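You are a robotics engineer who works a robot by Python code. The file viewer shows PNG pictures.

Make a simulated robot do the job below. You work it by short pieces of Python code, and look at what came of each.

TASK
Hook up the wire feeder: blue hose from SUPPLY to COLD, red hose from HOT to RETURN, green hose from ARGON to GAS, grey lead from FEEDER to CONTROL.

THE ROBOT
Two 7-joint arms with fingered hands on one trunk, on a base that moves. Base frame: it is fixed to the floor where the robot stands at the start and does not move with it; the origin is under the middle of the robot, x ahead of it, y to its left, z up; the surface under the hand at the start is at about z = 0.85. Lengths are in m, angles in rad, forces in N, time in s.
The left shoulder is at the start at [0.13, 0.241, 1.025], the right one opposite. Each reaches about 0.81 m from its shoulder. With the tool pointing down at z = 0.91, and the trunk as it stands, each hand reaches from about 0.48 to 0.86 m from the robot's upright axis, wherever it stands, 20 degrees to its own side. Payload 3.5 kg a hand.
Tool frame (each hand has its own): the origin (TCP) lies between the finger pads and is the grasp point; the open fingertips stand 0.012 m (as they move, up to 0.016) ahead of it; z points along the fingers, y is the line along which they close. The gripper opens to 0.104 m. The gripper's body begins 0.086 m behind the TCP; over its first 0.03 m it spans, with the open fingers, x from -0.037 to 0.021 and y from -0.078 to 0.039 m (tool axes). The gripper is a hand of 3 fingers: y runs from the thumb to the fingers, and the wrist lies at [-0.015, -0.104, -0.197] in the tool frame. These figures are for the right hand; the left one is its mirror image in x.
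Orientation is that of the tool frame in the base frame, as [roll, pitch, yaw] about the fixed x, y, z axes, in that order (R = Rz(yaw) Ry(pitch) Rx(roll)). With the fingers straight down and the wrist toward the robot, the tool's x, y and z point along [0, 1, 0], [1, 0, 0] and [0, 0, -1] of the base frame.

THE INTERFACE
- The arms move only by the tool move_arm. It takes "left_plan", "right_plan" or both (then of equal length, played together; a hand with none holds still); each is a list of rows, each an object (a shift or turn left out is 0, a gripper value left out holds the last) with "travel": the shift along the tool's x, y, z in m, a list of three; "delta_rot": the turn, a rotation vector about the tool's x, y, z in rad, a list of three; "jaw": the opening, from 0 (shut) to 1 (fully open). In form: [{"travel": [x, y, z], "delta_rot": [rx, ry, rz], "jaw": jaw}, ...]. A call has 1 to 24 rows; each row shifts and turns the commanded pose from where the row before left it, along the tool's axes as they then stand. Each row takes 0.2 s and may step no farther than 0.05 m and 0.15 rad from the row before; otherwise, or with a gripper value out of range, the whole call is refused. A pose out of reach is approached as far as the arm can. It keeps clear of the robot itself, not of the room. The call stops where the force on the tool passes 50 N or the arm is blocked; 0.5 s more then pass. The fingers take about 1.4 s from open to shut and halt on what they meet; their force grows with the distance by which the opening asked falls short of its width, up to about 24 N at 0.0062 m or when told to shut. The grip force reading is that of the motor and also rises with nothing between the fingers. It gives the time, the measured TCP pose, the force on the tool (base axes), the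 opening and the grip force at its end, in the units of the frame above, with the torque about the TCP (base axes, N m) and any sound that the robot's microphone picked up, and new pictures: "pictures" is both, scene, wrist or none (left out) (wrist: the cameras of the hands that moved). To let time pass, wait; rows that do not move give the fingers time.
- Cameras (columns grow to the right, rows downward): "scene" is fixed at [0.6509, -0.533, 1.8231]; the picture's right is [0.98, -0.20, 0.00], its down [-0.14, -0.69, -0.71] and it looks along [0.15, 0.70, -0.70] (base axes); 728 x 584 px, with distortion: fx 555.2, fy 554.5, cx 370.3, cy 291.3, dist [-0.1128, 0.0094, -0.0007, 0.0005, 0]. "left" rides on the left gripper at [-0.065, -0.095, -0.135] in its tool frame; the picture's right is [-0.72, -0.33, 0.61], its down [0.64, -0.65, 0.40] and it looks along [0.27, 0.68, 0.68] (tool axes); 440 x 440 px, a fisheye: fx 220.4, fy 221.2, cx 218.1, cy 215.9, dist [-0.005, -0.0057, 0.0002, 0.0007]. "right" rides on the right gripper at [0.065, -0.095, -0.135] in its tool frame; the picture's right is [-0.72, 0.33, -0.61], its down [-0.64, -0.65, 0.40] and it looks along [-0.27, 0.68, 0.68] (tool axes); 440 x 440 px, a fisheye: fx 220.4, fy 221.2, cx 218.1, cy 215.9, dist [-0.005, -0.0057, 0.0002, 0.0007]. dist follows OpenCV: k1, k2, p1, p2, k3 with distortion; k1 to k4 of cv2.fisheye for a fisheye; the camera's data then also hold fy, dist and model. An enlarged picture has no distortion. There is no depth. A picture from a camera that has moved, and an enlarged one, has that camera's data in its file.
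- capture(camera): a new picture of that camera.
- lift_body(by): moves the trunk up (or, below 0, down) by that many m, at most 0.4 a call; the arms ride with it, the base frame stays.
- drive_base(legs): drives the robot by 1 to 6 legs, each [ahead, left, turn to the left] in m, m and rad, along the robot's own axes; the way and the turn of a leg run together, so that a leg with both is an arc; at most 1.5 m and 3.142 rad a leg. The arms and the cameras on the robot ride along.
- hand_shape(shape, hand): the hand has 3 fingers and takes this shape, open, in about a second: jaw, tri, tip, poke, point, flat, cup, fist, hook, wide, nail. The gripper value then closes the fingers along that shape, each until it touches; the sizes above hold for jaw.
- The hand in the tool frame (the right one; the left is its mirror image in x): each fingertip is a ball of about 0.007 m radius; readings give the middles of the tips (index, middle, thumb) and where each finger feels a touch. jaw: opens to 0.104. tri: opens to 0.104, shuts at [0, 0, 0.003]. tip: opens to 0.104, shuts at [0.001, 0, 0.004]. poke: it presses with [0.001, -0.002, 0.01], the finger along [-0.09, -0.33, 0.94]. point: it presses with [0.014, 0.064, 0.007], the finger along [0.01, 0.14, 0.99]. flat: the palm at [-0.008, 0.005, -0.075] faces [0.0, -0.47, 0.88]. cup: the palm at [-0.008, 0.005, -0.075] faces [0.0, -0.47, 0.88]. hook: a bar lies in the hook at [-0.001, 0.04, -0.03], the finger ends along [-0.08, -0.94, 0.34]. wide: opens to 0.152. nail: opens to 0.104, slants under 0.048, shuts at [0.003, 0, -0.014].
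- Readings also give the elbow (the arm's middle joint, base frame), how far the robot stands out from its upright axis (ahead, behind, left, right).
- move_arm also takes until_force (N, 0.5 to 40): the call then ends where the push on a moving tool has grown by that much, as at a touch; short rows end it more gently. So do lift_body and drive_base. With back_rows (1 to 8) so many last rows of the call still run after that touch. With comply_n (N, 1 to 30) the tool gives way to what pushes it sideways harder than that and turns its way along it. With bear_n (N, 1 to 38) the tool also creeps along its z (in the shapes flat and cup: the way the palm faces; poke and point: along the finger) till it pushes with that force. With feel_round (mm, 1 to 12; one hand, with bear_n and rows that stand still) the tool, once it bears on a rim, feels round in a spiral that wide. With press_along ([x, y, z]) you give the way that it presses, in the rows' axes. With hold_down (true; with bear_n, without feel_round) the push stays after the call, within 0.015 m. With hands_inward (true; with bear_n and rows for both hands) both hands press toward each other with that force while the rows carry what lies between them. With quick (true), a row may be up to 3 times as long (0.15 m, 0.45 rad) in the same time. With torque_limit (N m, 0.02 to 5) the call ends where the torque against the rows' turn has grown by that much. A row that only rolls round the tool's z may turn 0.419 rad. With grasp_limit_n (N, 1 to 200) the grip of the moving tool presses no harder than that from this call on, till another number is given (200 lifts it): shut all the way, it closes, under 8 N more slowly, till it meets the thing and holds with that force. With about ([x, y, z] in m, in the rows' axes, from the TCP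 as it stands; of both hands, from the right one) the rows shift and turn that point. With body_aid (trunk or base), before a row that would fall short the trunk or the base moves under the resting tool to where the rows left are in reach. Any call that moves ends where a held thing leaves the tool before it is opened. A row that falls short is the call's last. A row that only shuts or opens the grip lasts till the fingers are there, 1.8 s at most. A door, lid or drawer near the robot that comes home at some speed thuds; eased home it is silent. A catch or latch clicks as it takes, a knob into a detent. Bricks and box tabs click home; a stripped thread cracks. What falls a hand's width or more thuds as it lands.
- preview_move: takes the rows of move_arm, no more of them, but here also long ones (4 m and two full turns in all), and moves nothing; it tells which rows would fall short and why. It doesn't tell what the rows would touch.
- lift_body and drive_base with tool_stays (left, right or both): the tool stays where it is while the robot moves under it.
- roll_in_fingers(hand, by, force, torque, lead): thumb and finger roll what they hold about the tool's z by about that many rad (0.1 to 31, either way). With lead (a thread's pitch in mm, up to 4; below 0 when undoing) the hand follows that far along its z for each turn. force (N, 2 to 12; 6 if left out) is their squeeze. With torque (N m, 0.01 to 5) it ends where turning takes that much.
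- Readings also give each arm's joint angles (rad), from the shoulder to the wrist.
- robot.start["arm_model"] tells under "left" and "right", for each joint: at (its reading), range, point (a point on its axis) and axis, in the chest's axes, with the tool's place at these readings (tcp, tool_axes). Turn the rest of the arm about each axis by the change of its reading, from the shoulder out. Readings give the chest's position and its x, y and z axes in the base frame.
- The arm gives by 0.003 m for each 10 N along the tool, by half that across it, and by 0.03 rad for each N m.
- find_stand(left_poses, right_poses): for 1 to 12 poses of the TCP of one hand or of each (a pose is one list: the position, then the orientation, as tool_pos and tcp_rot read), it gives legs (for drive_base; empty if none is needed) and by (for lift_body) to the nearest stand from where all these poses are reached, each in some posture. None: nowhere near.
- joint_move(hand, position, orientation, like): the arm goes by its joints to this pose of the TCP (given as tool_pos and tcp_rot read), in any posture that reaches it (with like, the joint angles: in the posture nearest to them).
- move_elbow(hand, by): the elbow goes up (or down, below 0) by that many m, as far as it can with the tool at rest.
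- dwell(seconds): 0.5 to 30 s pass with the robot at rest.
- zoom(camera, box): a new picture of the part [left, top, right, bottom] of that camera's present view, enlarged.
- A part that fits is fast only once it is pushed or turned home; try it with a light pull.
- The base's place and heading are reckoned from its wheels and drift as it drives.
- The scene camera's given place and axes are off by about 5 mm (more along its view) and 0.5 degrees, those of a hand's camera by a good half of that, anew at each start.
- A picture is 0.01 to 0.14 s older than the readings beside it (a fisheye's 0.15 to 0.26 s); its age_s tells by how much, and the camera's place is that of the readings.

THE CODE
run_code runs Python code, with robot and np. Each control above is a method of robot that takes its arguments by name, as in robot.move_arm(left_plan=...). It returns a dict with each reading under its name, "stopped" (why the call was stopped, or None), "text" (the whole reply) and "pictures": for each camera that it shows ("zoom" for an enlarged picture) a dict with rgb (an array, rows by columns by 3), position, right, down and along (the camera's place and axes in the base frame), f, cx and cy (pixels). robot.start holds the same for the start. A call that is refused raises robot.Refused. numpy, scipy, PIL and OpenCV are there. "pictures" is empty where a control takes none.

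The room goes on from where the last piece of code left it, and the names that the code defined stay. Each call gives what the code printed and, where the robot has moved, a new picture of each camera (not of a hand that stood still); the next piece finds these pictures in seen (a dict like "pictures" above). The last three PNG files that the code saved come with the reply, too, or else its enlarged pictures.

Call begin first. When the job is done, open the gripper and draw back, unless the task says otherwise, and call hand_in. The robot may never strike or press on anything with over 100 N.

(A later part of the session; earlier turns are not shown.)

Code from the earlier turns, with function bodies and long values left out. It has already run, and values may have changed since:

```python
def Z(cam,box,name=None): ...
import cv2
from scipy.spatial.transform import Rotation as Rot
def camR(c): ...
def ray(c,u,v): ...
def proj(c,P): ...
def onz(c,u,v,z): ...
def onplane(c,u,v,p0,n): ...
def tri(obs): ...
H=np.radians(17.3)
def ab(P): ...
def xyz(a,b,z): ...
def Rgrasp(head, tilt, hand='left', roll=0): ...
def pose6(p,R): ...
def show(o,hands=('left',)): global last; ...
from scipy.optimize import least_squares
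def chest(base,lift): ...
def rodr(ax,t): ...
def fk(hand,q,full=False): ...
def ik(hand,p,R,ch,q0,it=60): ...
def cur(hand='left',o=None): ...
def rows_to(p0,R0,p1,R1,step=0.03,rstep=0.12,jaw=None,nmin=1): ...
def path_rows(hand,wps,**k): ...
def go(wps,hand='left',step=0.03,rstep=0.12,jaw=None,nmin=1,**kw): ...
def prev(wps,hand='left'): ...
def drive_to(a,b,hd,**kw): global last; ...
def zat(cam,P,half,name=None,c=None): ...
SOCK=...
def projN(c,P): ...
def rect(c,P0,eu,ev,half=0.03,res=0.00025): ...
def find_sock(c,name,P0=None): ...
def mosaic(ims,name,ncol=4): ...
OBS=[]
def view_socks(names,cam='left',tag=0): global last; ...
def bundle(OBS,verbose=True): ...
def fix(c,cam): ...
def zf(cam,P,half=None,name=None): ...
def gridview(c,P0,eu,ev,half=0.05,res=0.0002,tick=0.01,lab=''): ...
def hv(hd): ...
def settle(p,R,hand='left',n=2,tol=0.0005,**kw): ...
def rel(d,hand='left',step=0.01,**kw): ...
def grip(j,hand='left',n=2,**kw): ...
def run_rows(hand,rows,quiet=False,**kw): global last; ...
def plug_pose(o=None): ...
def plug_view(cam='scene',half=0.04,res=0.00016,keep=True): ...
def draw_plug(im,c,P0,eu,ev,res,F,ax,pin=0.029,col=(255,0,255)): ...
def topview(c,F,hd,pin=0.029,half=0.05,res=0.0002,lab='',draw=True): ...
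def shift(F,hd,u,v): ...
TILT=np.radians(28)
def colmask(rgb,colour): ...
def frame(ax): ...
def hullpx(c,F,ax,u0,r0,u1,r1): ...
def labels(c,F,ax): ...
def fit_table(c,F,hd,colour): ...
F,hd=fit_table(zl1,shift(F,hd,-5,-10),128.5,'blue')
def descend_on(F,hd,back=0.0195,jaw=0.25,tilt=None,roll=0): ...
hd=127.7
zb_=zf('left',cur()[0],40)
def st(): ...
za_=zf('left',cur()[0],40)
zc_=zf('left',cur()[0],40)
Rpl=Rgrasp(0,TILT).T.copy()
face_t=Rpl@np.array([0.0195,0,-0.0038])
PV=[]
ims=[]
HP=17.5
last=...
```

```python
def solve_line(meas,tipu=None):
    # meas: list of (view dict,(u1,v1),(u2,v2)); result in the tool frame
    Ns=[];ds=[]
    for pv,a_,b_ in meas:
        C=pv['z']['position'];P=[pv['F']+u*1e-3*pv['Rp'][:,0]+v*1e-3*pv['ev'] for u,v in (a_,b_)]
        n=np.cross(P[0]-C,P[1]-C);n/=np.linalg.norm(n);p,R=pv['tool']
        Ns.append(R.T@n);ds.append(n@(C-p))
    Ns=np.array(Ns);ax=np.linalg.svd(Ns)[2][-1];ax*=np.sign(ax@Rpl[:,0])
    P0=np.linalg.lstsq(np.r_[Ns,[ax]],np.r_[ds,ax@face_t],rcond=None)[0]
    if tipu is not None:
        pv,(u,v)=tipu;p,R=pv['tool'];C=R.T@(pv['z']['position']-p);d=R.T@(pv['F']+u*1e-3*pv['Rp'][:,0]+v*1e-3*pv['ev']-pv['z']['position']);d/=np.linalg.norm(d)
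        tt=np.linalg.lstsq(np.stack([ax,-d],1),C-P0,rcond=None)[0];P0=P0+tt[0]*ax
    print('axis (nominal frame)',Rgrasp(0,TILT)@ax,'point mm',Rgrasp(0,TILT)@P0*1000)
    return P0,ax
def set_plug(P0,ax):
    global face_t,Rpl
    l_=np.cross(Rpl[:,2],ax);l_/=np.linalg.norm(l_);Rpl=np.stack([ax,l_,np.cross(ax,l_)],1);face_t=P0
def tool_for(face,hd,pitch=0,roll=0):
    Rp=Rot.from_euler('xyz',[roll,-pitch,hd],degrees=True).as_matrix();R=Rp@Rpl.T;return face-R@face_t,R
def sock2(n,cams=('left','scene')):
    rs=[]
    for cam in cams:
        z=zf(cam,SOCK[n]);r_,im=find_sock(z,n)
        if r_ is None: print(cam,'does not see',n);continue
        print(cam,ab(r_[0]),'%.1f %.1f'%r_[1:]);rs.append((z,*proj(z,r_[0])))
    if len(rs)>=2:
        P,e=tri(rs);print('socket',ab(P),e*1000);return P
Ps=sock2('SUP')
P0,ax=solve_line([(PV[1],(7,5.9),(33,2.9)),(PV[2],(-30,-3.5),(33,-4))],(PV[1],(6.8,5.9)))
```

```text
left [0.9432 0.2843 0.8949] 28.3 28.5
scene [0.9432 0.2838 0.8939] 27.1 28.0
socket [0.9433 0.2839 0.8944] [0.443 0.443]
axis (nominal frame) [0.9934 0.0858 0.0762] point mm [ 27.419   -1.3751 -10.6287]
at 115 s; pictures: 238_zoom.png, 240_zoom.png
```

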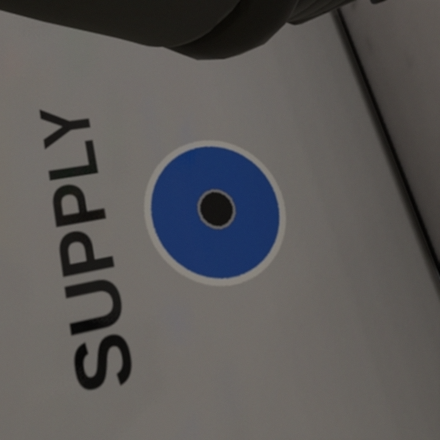

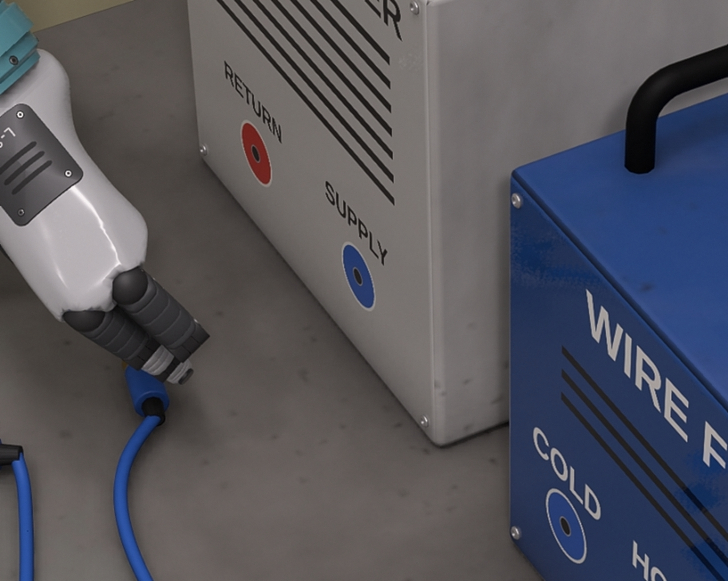

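```python
last=robot.dwell(seconds=0.5);st()
def draw_tips(z,tool,tips,scale=1):
    im=np.clip(255*(z['rgb']/255.)**0.6,0,255).astype(np.uint8).copy();p,R=tool
    for t_ in tips:
        P=p+R@np.array(t_);uv=proj(z,P);r_=0.007*z['f']/((P-z['position'])@z['along'])
        cv2.circle(im,tuple(int(round(v)) for v in uv),int(round(r_)),(255,255,0),1,cv2.LINE_AA)
    return im
tips=[[-0.0007,0.0119,0.0027],[0.0,-0.012,0.002]]
a1=draw_tips(PV[1]['z'],PV[1]['tool'],tips);a2=draw_tips(PV[2]['z'],PV[2]['tool'],tips);a0=draw_tips(PV[0]['z'],PV[0]['tool'],tips)
a3=draw_tips(zc_,(np.array([0.6598,0.5125,0.8734]),Rot.from_euler('xyz',[3.14,-0.489,2.228]).as_matrix()),tips)
mosaic([a3,a2],'a.png',2);mosaic([cv2.resize(a[140:440,214:514],None,fx=2,fy=2) for a in (a0,a1)],'b.png',2)
```

```text
0.0 23.9 [[-0.0015, 0.004, 0.0032], [0.0083, -0.0033, -0.0577], [0.0039, -0.0034, 0.0022]] None [-0.01, -0.2, 0.01]
at 116 s; pictures: scene, left, a.png, b.png
```

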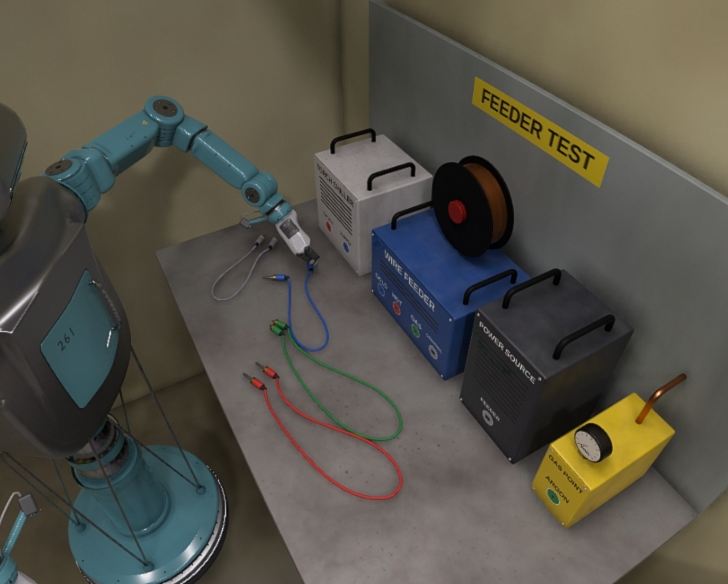

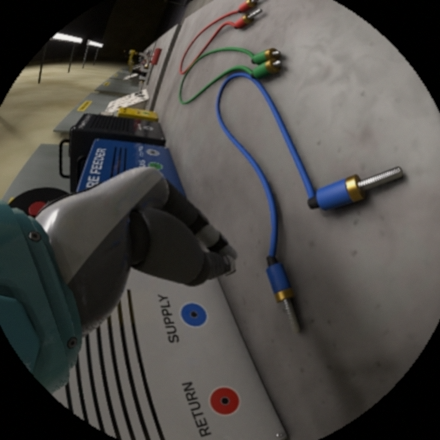

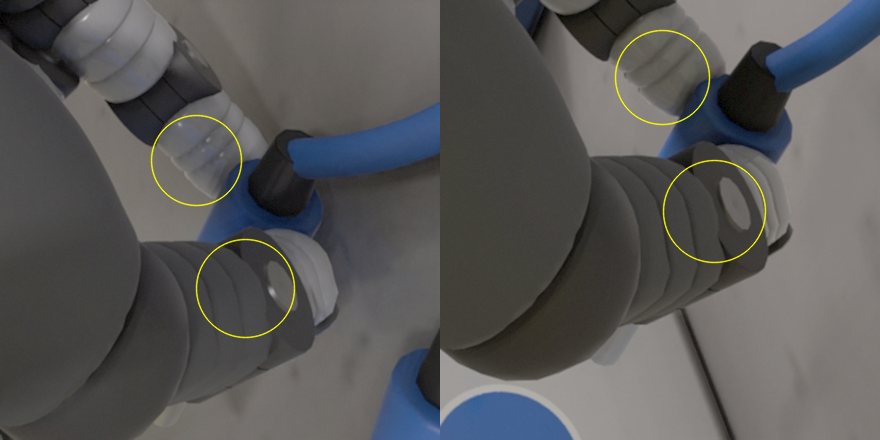

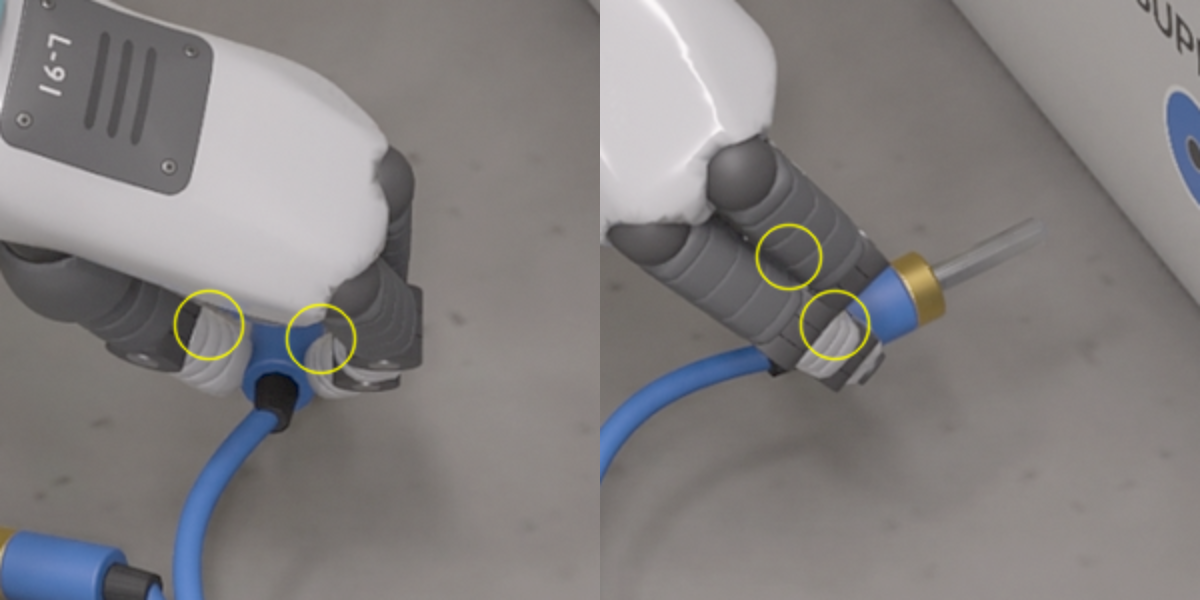

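```python
go([(xyz(0.78,0.25,0.97),Rgrasp(np.radians(40),np.radians(10)))],jaw=0.5,quiet=True)
CAL=[];ims=[]
for sh,j in (('tip',0.5),('tip',1.0),('nail',0.3),('jaw',0.7)):
    if sh!=last['left_shape']: last=robot.hand_shape(shape=sh,hand='left')
    run_rows('left',[{'jaw':j}]*2,quiet=True);last=robot.dwell(seconds=0.6)
    p,R=cur();tips=last['left_fingertips'];print(sh,j,tips)
    for k in (0,2):
        z=zat('left',p+R@np.array(tips[k]),37);CAL.append((z,(p,R),tips[k]));ims.append(draw_tips(z,(p,R),tips))
mosaic(ims[:4],'a.png',2);mosaic(ims[4:],'b.png',2)
```

```text
tip 0.5 [[-0.0007, 0.0334, 0.0041], [0.0087, -0.0039, -0.0474], [-0.0002, -0.0344, 0.0023]]
tip 1.0 [[0.0009, 0.0576, 0.0014], [0.0087, -0.0039, -0.0474], [-0.0007, -0.0594, 0.001]]
nail 0.3 [[-0.0013, 0.0233, -0.0137], [0.0083, -0.004, -0.047], [-0.0016, -0.023, -0.0152]]
jaw 0.7 [[-0.0058, 0.043, 0.0043], [0.0104, 0.0426, 0.0044], [-0.0003, -0.0437, 0.0024]]
at 131 s; pictures: scene, left, a.png, b.png
```

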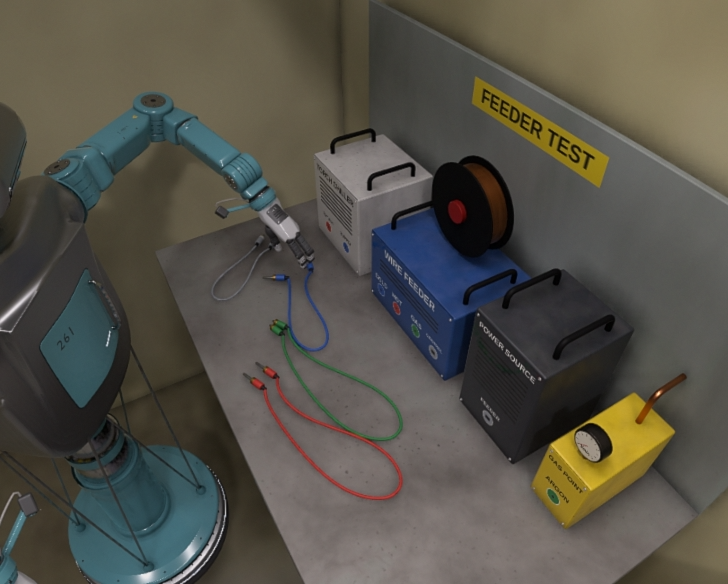

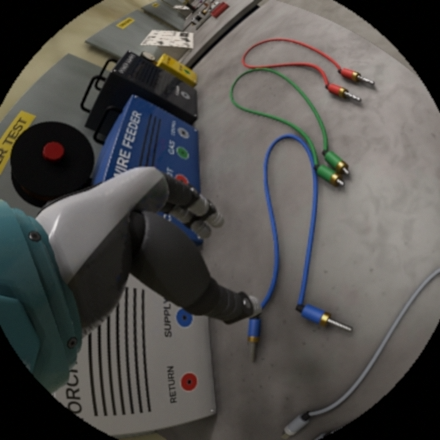

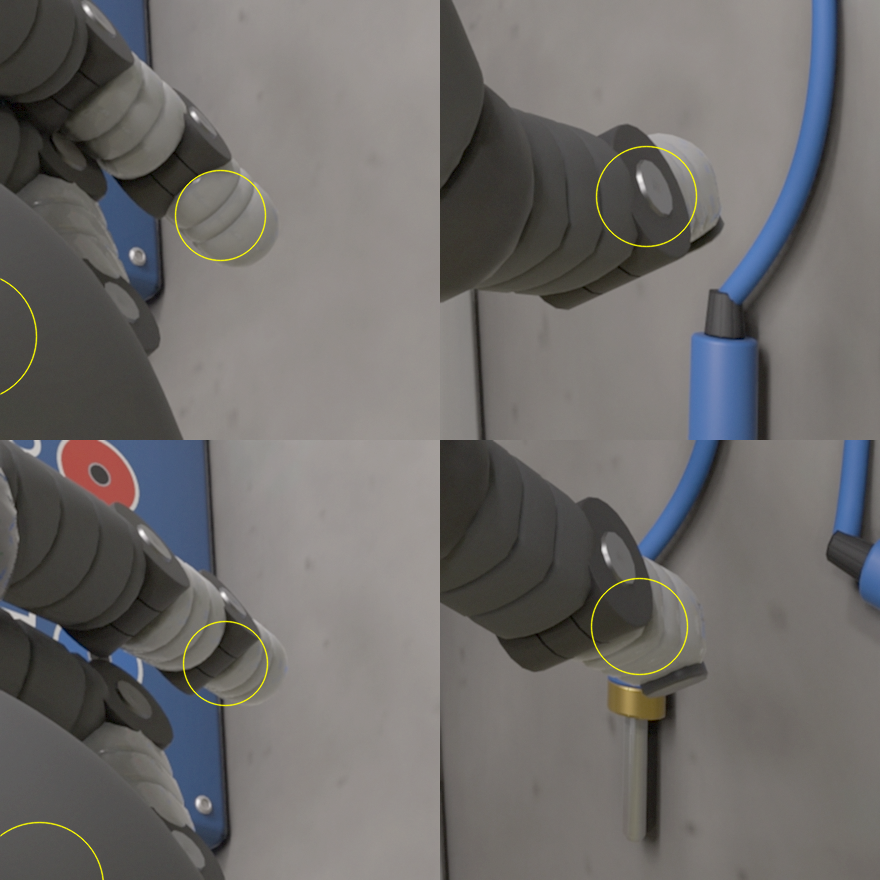

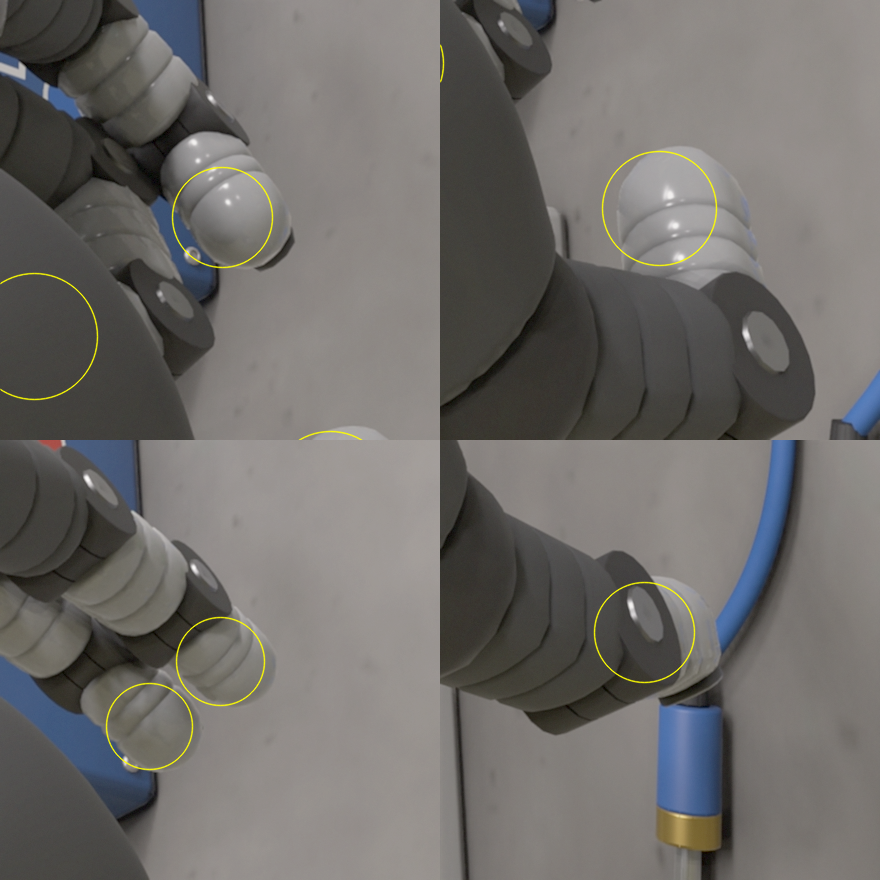

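```python
TIPOBS=[]
def addtip(k,uv,tip=None):
    z,(p,R),t_=CAL[k];t_=t_ if tip is None else tip
    o,d=ray(z,*uv);TIPOBS.append(dict(pos=np.array(z['position']),R=camR(z),dc=camR(z).T@d,P=p+R@np.array(t_)))
addtip(0,(236,222));addtip(2,(247,226));addtip(4,(241,218));addtip(5,(237,207));addtip(6,(233,223));addtip(6,(157,289),[0.0104,0.0426,0.0044])
last=robot.hand_shape(shape='tip',hand='left');IMS=[]
views=[((0.80,0.22,0.96),0,50,0),((0.82,0.20,0.95),0,20,30),((0.82,0.22,0.96),10,10,-25),((0.80,0.05,0.95),0,45,20),((0.74,0.30,1.0),90,20,-20),((0.76,0.34,0.95),110,15,0)]
for p,dh,tl,rl in views:
    w=[(xyz(*p),Rgrasp(H+np.radians(dh),np.radians(tl),roll=np.radians(rl)))]
    o=robot.preview_move(left_plan=path_rows('left',w,step=0.1,rstep=0.35))
    if 'fall short' in o['text']: print('skip',p);continue
    o=go(w,quiet=True,jaw=0.2)
    if o['stopped']: break
    print(p,last['left_joint angles'])
    view_socks(['RET','SUP','COLD','HOT','GAS','CTRL'])
def bundle(OBS,verbose=True):
    names=sorted({o['n'] for o in OBS})
    def unpack(x): return x[:6],x[6:12],{n:x[12+3*i:15+3*i] for i,n in enumerate(names)}
    def res(x,raw=False):
        cl,cs,P=unpack(x);r=[]
        for o in OBS+TIPOBS:
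            cc=cl if o.get('cam','left')=='left' else cs
            pos=o['pos']+o['R']@cc[:3];d=o['R']@Rot.from_rotvec(cc[3:]).apply(o['dc'])
            v=(o['P'] if 'P' in o else P[o['n']])-pos;e=v-d*(v@d)
            r.append(e if raw else e/(0.0008 if 'P' in o else (0.0005+0.001*np.linalg.norm(v) if o['cam']=='left' else 0.0004)))
        if raw: return np.array(r)
        return np.r_[np.ravel(r),cl[:3]/0.003,cl[3:]/0.005,cs[:3]/0.012,cs[3:]/0.012,np.ravel([(P[n]-SOCK[n])/0.03 for n in names])]
    x0=np.r_[np.zeros(12),np.ravel([SOCK[n] for n in names])]
    sol=least_squares(res,x0,x_scale=0.001);cl,cs,P=unpack(sol.x)
    sd=np.sqrt(np.diag(np.linalg.inv(sol.jac.T@sol.jac)))
    if verbose:
        print('left',cl*1000,sd[:6]*1000);print('scene',cs*1000,sd[6:12]*1000)
        for i,n in enumerate(names): print(n,ab(P[n]),sd[12+3*i:15+3*i]*1000)
        print(np.round(np.linalg.norm(res(sol.x,True),axis=1)*1000,1))
    return cl,cs,P
cl,cs,PS=bundle(OBS)
mosaic([cv2.resize(i,None,fx=.5,fy=.5) for i in IMS],'a.png',8)
```

```text
(0.8, 0.22, 0.96) [1.609, 1.381, -1.977, 2.211, 0.108, -0.627, 0.363]
SUP [0.9432 0.2877 0.8971] 28.5 28.6
HOT [0.9453 0.037  0.8977] 28.2 28.8
GAS [ 0.9457 -0.0424  0.8978] 27.6 28.4
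CTRL [ 0.9459 -0.1119  0.8981] 32.2 32.5
(0.82, 0.2, 0.95) [1.878, 0.873, -2.058, 1.658, 1.407, -1.033, -0.346]
RET [0.9425 0.3899 0.8971] 28.5 29.0
SUP [0.9432 0.2888 0.8977] 28.4 28.7
CTRL [ 0.9459 -0.1102  0.9001] 31.9 32.3
(0.82, 0.22, 0.96) [1.319, 1.408, -1.609, 1.751, 2.604, -0.291, -1.475]
SUP [0.9432 0.2866 0.8957] 28.4 28.7
GAS [ 0.9457 -0.0437  0.8963] 27.2 28.5
CTRL [ 0.9459 -0.1132  0.8964] 32.2 32.6
(0.8, 0.05, 0.95) [1.799, 0.579, -2.073, 1.763, 0.742, -0.958, 0.202]
COLD [0.9449 0.1082 0.8964] 32.2 32.4
(0.74, 0.3, 1.0) [1.646, 1.107, -1.932, 2.449, 0.431, -2.009, 1.792]
RET [0.9425 0.3881 0.8967] 28.7 28.9
SUP [0.9432 0.2873 0.8972] 28.4 28.6
COLD [0.9449 0.1065 0.8977] 32.2 32.5
(0.76, 0.34, 0.95) [1.593, 1.23, -1.787, 2.145, 0.831, -1.752, 1.785]
RET [0.9425 0.3878 0.8973] 28.8 29.0
SUP [0.9432 0.2868 0.8976] 28.5 28.7
left [-2.504   0.0604 -0.343   2.943   2.3256  1.2179] [0.4606 0.568  0.4895 1.926  1.4668 1.2564]
scene [ 3.3931  4.6123 -0.6665  2.2464 -1.5746  0.6634] [8.2439 7.9792 6.6382 5.9406 6.1831 5.4917]
ARG [ 0.9494 -0.492   0.8976] [11.363  10.1086 26.0098]
COLD [0.9439 0.1069 0.899 ] [0.6336 0.4528 0.6148]
CTRL [ 0.9454 -0.1134  0.8993] [0.7709 0.6543 0.6996]
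FEED [ 0.9466 -0.3033  0.9   ] [1.242  1.1356 1.0124]
GAS [ 0.9448 -0.0433  0.8991] [0.6869 0.5671 0.6297]
HOT [0.9442 0.0365 0.8992] [0.6313 0.5266 0.6409]
RET [0.941  0.3862 0.9   ] [0.8699 0.9395 0.8361]
SUP [0.9421 0.2864 0.8997] [0.7071 0.4614 0.5545]
[0.3 0.4 0.1 0.2 0.1 0.1 0.1 0.1 0.1 0.  1.1 1.4 1.3 1.2 1.3 0.5 0.4 0.3 0.7 0.9 0.9 0.9 0.6 0.8 0.9 0.9 1.1 0.8 0.8 0.6 0.4 0.5 0.7 0.2 0.4 1.3 0.8 0.6 0.9
 0.9 0.5 0.3 1.  0.7 0.9 0.7 1.7 0.7 0.4 0.2 0.8]
at 149 s; pictures: scene, left, a.png
```

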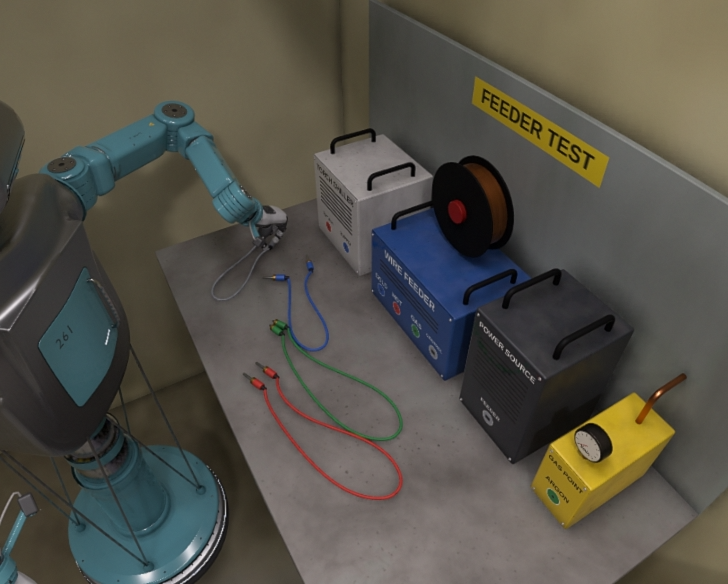

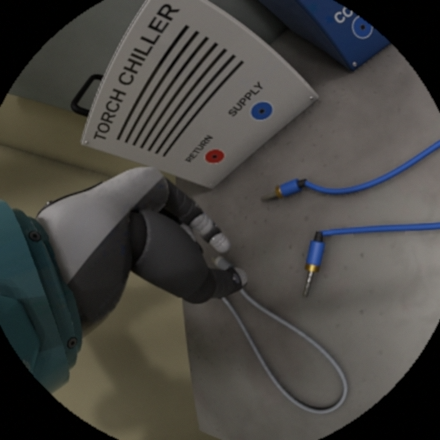

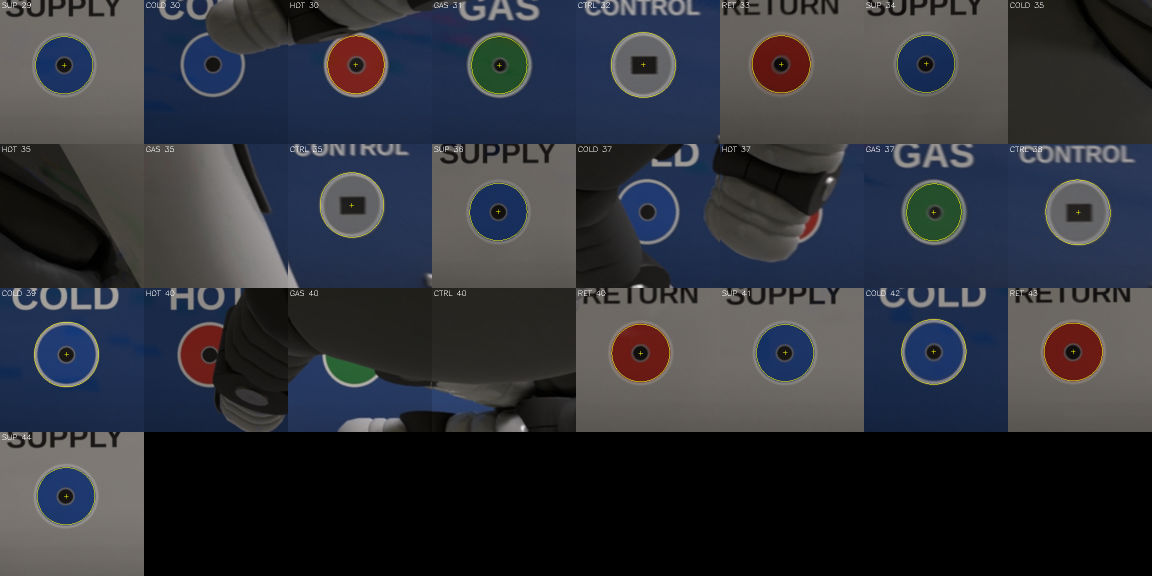

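```python
for n in PS: SOCK[n]=PS[n].copy()
SOCK['ARG']=xyz(0.948,-0.492,0.8995);HP=17.75;ZAX=0.858
c=fix(seen['left'],'left')
Pf=onz(c,278,192.5,ZAX);Pb=onz(c,299,184,ZAX);d=Pf-Pb;hd=np.degrees(np.arctan2(d[1],d[0]));print(Pf,hd)
zl0=zf('left',Pf-0.01*hv(hd),37);F,hd=fit_table(zl0,Pf,hd,'blue')
Rg=Rgrasp(np.radians(hd),TILT)
go([(F-0.017*hv(hd)+[0,0,0.07],Rg)],jaw=0.3);last=robot.dwell(seconds=0.5);zl1=zf('left',F-0.01*hv(hd),45);zs1=zf('scene',F)
F,hd=fit_table(zl1,F,hd,'blue')
mosaic([topview(z,F,hd) for z in (zl0,zl1,zs1)],'a.png',3)
```

```text
[0.7164 0.5676 0.858 ] 94.59695572619538
fit [-1.7935 -0.68   -1.1202] score 0.8925039768218994 F [0.7162 0.5658 0.858 ] [0.852  0.3272 0.858 ] hd 93.47676173239259
t 150.1 stopped: None
left pos [0.7192 0.5504 0.9273] ab [0.8503 0.3116 0.9273] rot [-3.138, -0.497, 1.627] F [0.2, 0.4, 0.0] M [-0.02, -0.01, -0.04] gap 0.0292 grip 0.1 q [1.628, 1.103, -1.929, 1.869, 0.621, -1.388, 1.185]
fit [0.7423 0.1295 0.3095] score 0.8857805132865906 F [0.7162 0.5665 0.858 ] [0.8523 0.3279 0.858 ] hd 93.78622351273285
at 151 s; pictures: scene, left, a.png
```

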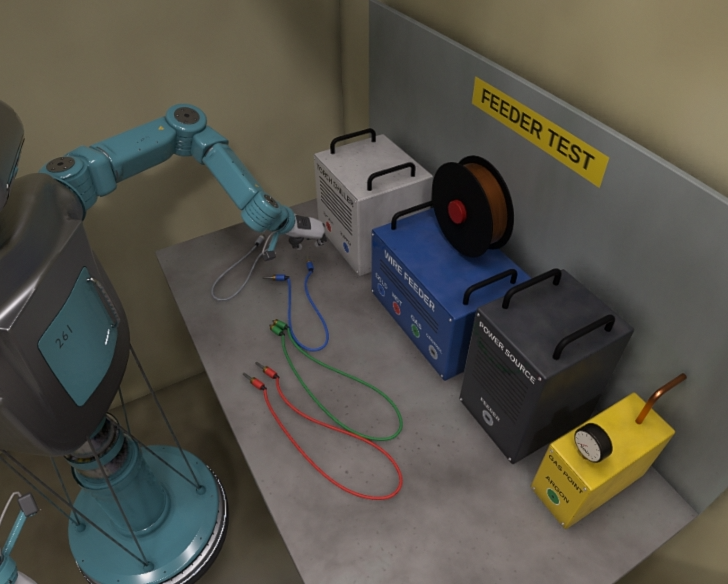

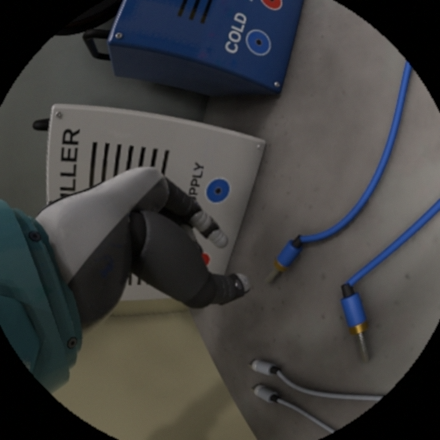

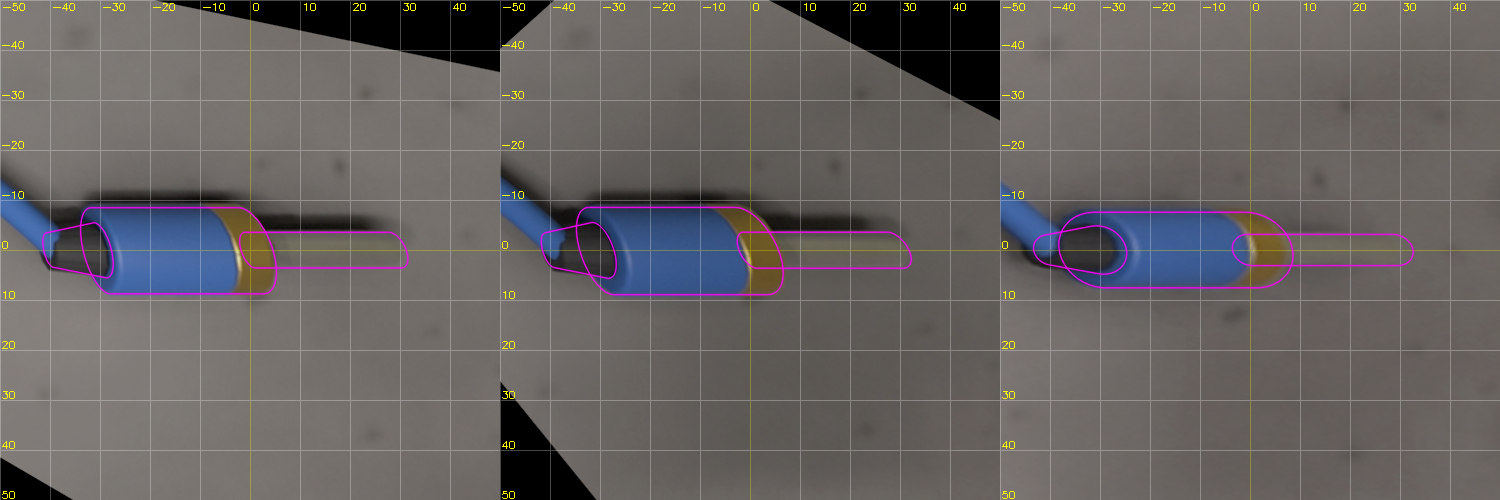

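```python
descend_on(F,hd,back=0.0165,jaw=0.27)
za_=zf('left',cur()[0],45)
grip(0.0,grasp_limit_n=30)
zb_=zf('left',cur()[0],45)
p,R=cur();Rp_=Rot.from_euler('z',hd,degrees=True).as_matrix();Rpl=R.T@Rp_;face_t=R.T@(F-p);print('face in tool',Rgrasp(0,TILT)@face_t)
rel([0,0,0.012],step=0.004);st()
zc_=zf('left',cur()[0],45)
p1,R1=tool_for(SOCK['SUP']-0.07*hv(HP)-[0,0,0.029],HP)
o=go([(p1,R1)],rstep=0.08,step=0.01);st()
ims=[za_,zb_,zc_,zf('left',cur()[0],45)]
for i in range(2):
    last=robot.dwell(seconds=4);st();ims.append(zf('left',cur()[0],45))
mosaic([np.clip(255*(z['rgb']/255.)**0.6,0,255).astype(np.uint8) for z in ims],'a.png',3)
PV=[];mosaic([plug_view(),plug_view('left')],'b.png')
```

```text
settled err mm [ 1.9077 -1.8531  0.3   ] rot deg [-0.1054  0.1246  0.0193] [1.529, 1.056, -1.936, 1.792, 0.564, -1.326, 1.258]
t 154.9 stopped: stopped in row 10 (left hand): the force on the tool changed by as much as was asked; the commanded pose now lies on the row's line, as far along as the tool got
left pos [0.7179 0.5512 0.8621] ab [0.8493 0.3128 0.8621] rot [-3.141, -0.486, 1.639] F [0.4, 0.6, 0.2] M [0.03, -0.03, 0.0] gap 0.031 grip 0.1 q [1.517, 1.031, -1.984, 1.759, 0.539, -1.286, 1.309]
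off mm 1.1042291863745037 0.6820978044755694
t 156.1 stopped: None
left pos [0.718  0.5512 0.8623] ab [0.8494 0.3127 0.8623] rot [-3.141, -0.486, 1.639] F [0.2, 0.6, 1.0] M [0.03, 0.0, 0.02] gap 0.0131 grip 17.9 q [1.517, 1.033, -1.984, 1.761, 0.539, -1.286, 1.309]
[[-0.0015, 0.0129, 0.0034], [0.0087, -0.0038, -0.0471], [0.0007, -0.0151, 0.0027]] {'left_touch': [[-0.002, 0.0082, 0.0046], None, [-0.0004, -0.009, 0.003]]}
face in tool [ 0.0154  0.0007 -0.0043]
t 157.2 stopped: None
left pos [0.7177 0.5514 0.874 ] ab [0.8492 0.313  0.874 ] rot [3.14, -0.485, 1.631] F [-0.2, -0.6, -0.8] M [0.0, 0.03, -0.01] gap 0.0123 grip 11.5 q [1.536, 1.051, -1.976, 1.787, 0.546, -1.3, 1.286]
0.0123 11.5 [[-0.0015, 0.0129, 0.0034], [0.0095, -0.0028, -0.0572], [-0.0012, -0.0144, 0.0037]] [[-0.0007, 0.0071, 0.0036], None, [-0.0009, -0.0076, 0.0033]] None
t 161.5 stopped: None
left pos [0.7334 0.5276 0.8759] ab [0.8571 0.2856 0.8759] rot [-3.139, -0.489, 0.318] F [0.2, -0.3, 0.0] M [-0.03, -0.02, 0.04] gap 0.0127 grip 10.1 q [1.913, 1.23, -2.487, 1.656, 1.958, -0.094, -1.117]
0.0127 10.1 [[-0.0015, 0.0129, 0.0034], [0.0087, -0.0018, -0.0592], [0.0002, -0.014, 0.0025]] [[-0.0014, 0.0075, 0.0036], None, [-0.0007, -0.0081, 0.0033]] None
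0.0123 10.8 [[-0.0012, 0.0108, 0.0037], [0.0087, -0.0018, -0.0592], [-0.0016, -0.0127, 0.0022]] [[-0.002, 0.0072, 0.0047], None, [-0.0012, -0.0077, 0.0047]] [0.04, -0.06, -0.14]
0.0123 11.0 [[-0.0012, 0.0108, 0.0037], [0.0087, -0.0018, -0.0592], [-0.0016, -0.0127, 0.0022]] [[-0.0023, 0.0061, 0.0042], None, [-0.001, -0.0073, 0.005]] [0.18, -0.22, -0.25]
at 170 s; pictures: scene, left, a.png, b.png
```

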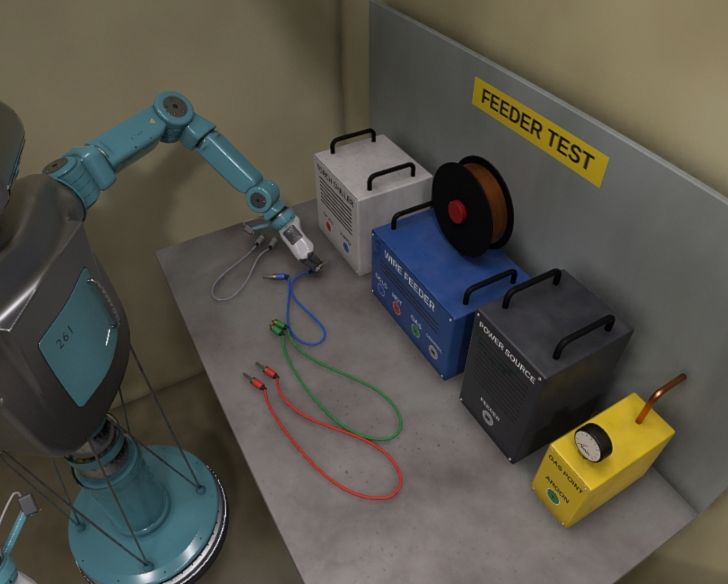

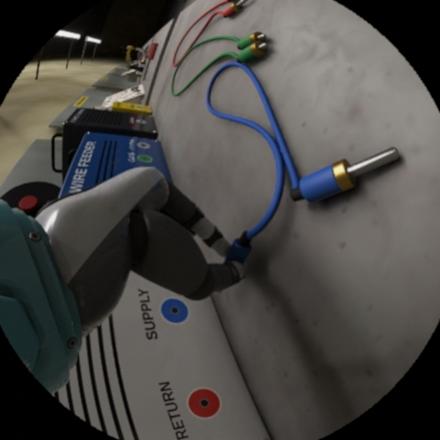

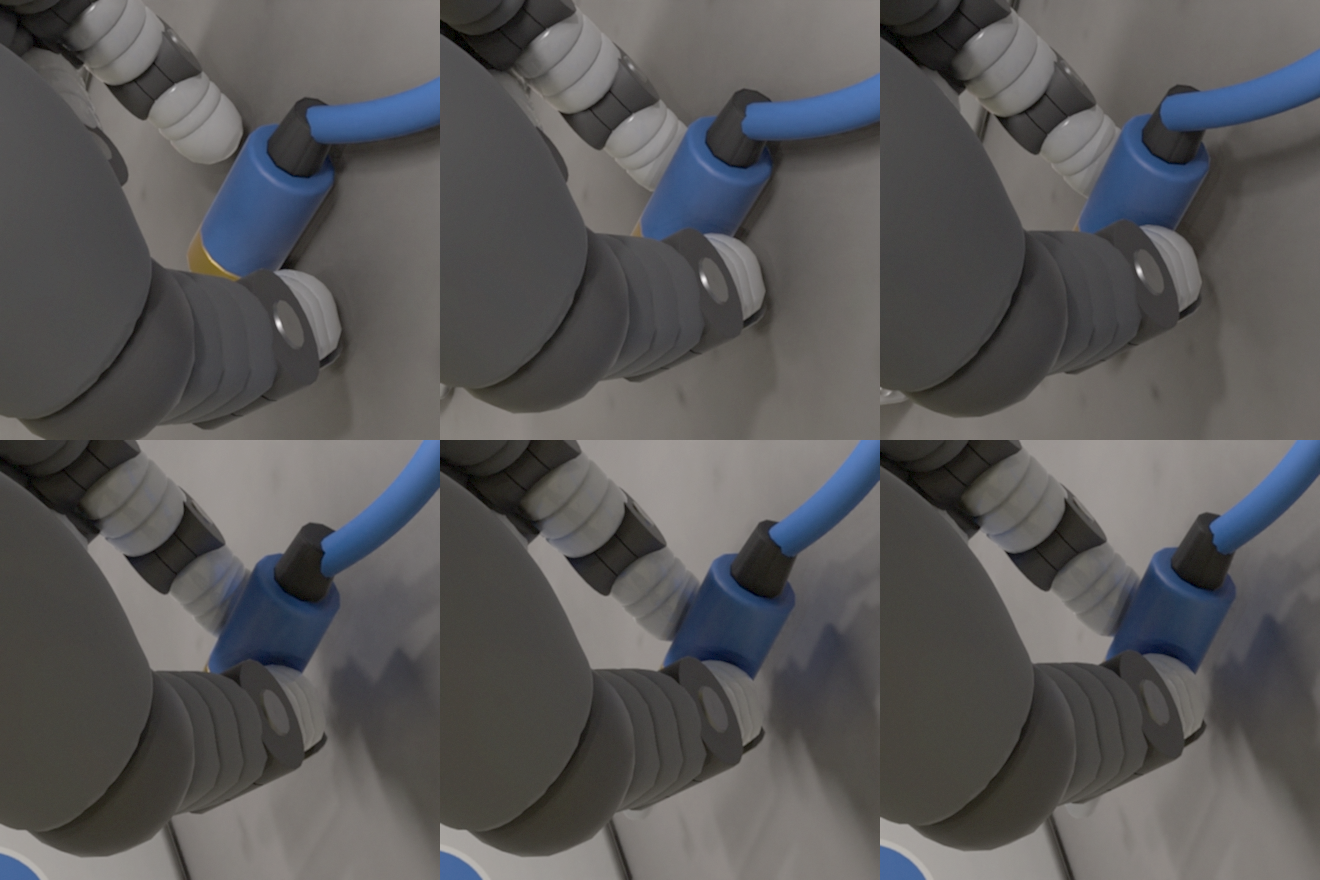

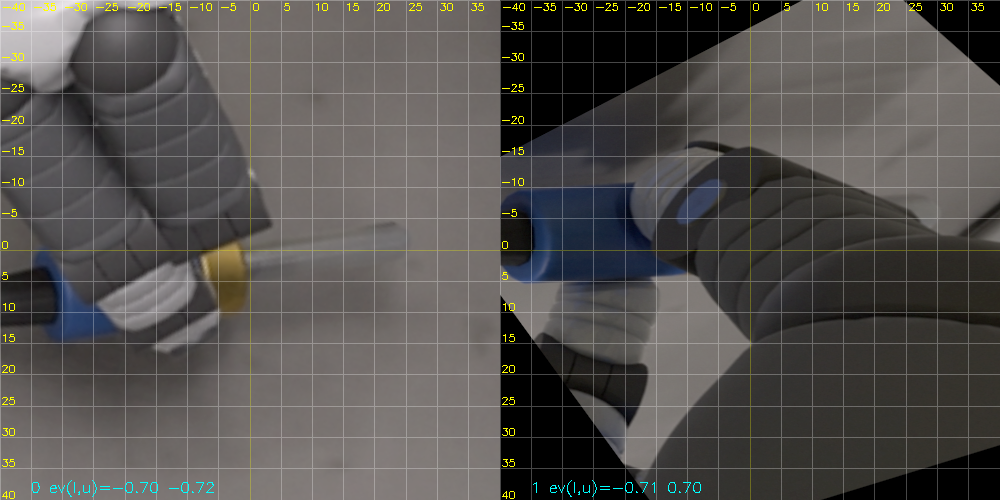

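```python
st()
o=rel([0,0,-0.012],step=0.004,until_force=2.5);st()
grip(0.3)
rel([0,0,0.05],quiet=True)
last=robot.dwell(seconds=0.5)
c=fix(robot.capture(camera='left')['pictures']['left'],'left')
F=SOCK['SUP']-0.072*hv(HP);F[2]=ZAX
zl1=zf('left',F-0.01*hv(HP),50);zs1=zf('scene',F)
mosaic([topview(z,F,HP) for z in (zl1,zs1)],'a.png',3)
```

```text
0.0123 11.0 [[-0.0012, 0.0108, 0.0037], [0.0087, -0.0018, -0.0592], [-0.0016, -0.0127, 0.0022]] [[-0.0023, 0.0061, 0.0042], None, [-0.001, -0.0073, 0.005]] [0.18, -0.22, -0.25]
t 171.4 stopped: stopped in row 4 (left hand): the force on the tool changed by as much as was asked; the commanded pose now lies on the row's line, as far along as the tool got
left pos [0.7329 0.5258 0.8651] ab [0.8561 0.2841 0.8651] rot [-3.136, -0.491, 0.316] F [0.7, 0.2, 2.5] M [-0.02, 0.03, 0.03] gap 0.0126 grip 14.2 q [1.81, 1.244, -2.37, 1.641, 1.859, -0.112, -1.049]
0.0126 14.2 [[-0.001, 0.0111, 0.0035], [0.0087, -0.0018, -0.0592], [0.0001, -0.0119, 0.0023]] [[-0.0019, 0.0067, 0.0051], None, [-0.0001, -0.0072, 0.0046]] None
t 173.2 stopped: None
left pos [0.7328 0.5269 0.8662] ab [0.8563 0.2851 0.8662] rot [-3.135, -0.488, 0.316] F [0.2, 0.4, -0.2] M [-0.03, -0.03, -0.03] gap 0.0321 grip 4.4 q [1.812, 1.244, -2.375, 1.642, 1.855, -0.11, -1.047]
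[[-0.0002, 0.0222, 0.004], [0.0086, -0.0035, -0.0483], [-0.0003, -0.0215, 0.003]] {'left_touch': [[0.0003, 0.0171, 0.0055], None, [0.005, -0.0239, 0.0112]]}
t 175.1 stopped: stopped in row 6 (left hand): the held thing left the tool; the commanded pose is now the measured one
left pos [0.7344 0.5274 0.915 ] ab [0.858  0.2851 0.915 ] rot [-3.136, -0.491, 0.317] F [0.0, -0.1, -0.4] M [0.0, -0.04, 0.02] gap 0.029 grip 0.0 q [1.932, 1.346, -2.299, 1.737, 1.665, -0.302, -0.878]
at 176 s; pictures: scene, left, a.png
```

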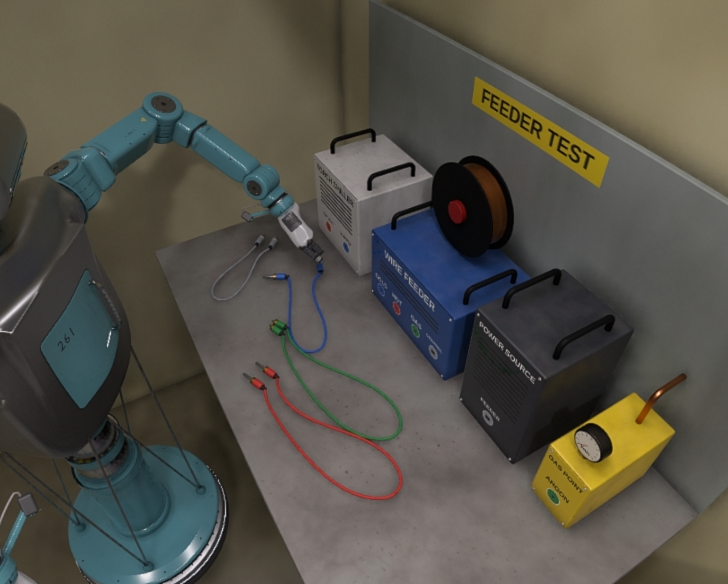

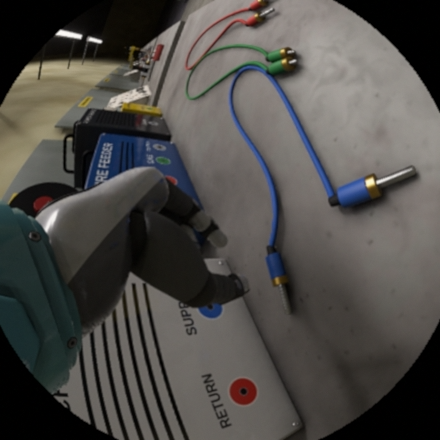

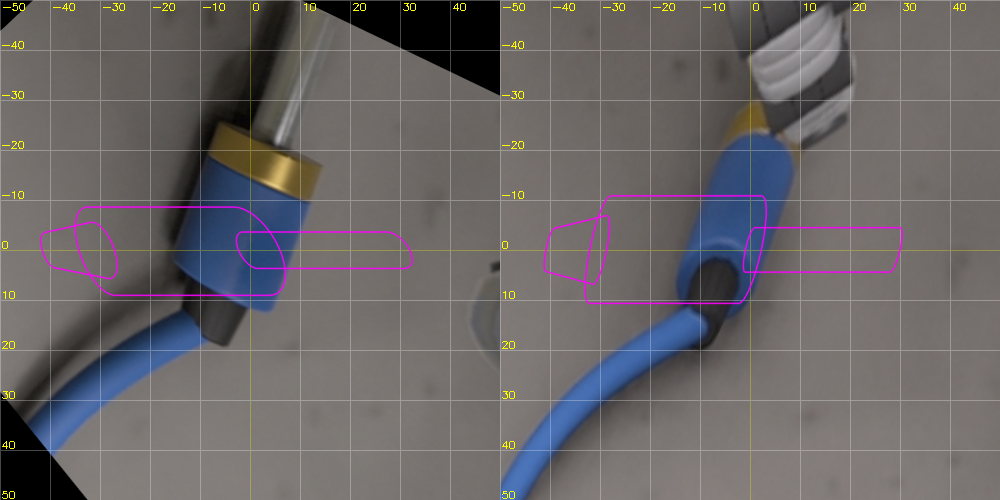

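```python
Pv=xyz(0.72,0.22,1.0)
d=Pv-fix(seen['scene'],'scene')['position'];d/=np.linalg.norm(d)
Rv=Rgrasp(np.arctan2(d[1],d[0]),np.arcsin(d[2]))
w=[(xyz(0.76,0.25,1.0),Rgrasp(np.radians(60),0)),(Pv,Rv)]
o=prev(w)
if 'fall short' not in o['text']:
    go(w);ims=[]
    for sh in ('tip','jaw','nail'):
        last=robot.hand_shape(shape=sh,hand='left')
        run_rows('left',[{'jaw':0.14}]*2,quiet=True);last=robot.dwell(seconds=0.6);st()
        p,R=cur();z=zf('scene',p)
        im=gridview(z,p,R[:,1],R[:,2],0.045,0.00018,0.01,sh)
        for t_ in last['left_fingertips']: cv2.circle(im,(int(250+t_[1]/0.00018),int(250+t_[2]/0.00018)),39,(255,255,0),1)
        ims.append(im)
    mosaic(ims,'a.png',3)
```

```text
PREVIEW every row is in reach
left fingertips at the last pose, as now bent (base frame): [[0.644, 0.422, 0.997], [0.616, 0.461, 1.03], [0.598, 0.421, 0.998]]
t 179.5 stopped: None
left pos [0.6208 0.4236 0.9999] ab [0.7187 0.2198 0.9999] rot [3.14, 0.71, 1.605] F [-0.3, 0.0, -0.3] M [0.04, 0.0, -0.01] gap 0.029 grip 0.0 q [1.955, 1.669, -2.154, 2.306, 0.895, -0.492, 1.51]
0.0138 0.1 [[0.0007, 0.0141, 0.0041], [0.0086, -0.0042, -0.0472], [-0.0003, -0.015, 0.0032]] None [-0.16, 0.26, -0.05]
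0.0134 0.0 [[-0.0053, 0.0138, 0.004], [0.0113, 0.0139, 0.0032], [-0.0003, -0.0156, 0.0026]] None [-0.35, -0.03, -0.03]
0.0143 0.1 [[-0.003, 0.015, -0.0126], [0.009, -0.0036, -0.047], [-0.0015, -0.016, -0.0152]] None [0.39, -0.26, -0.12]
at 191 s; pictures: scene, left, a.png
```

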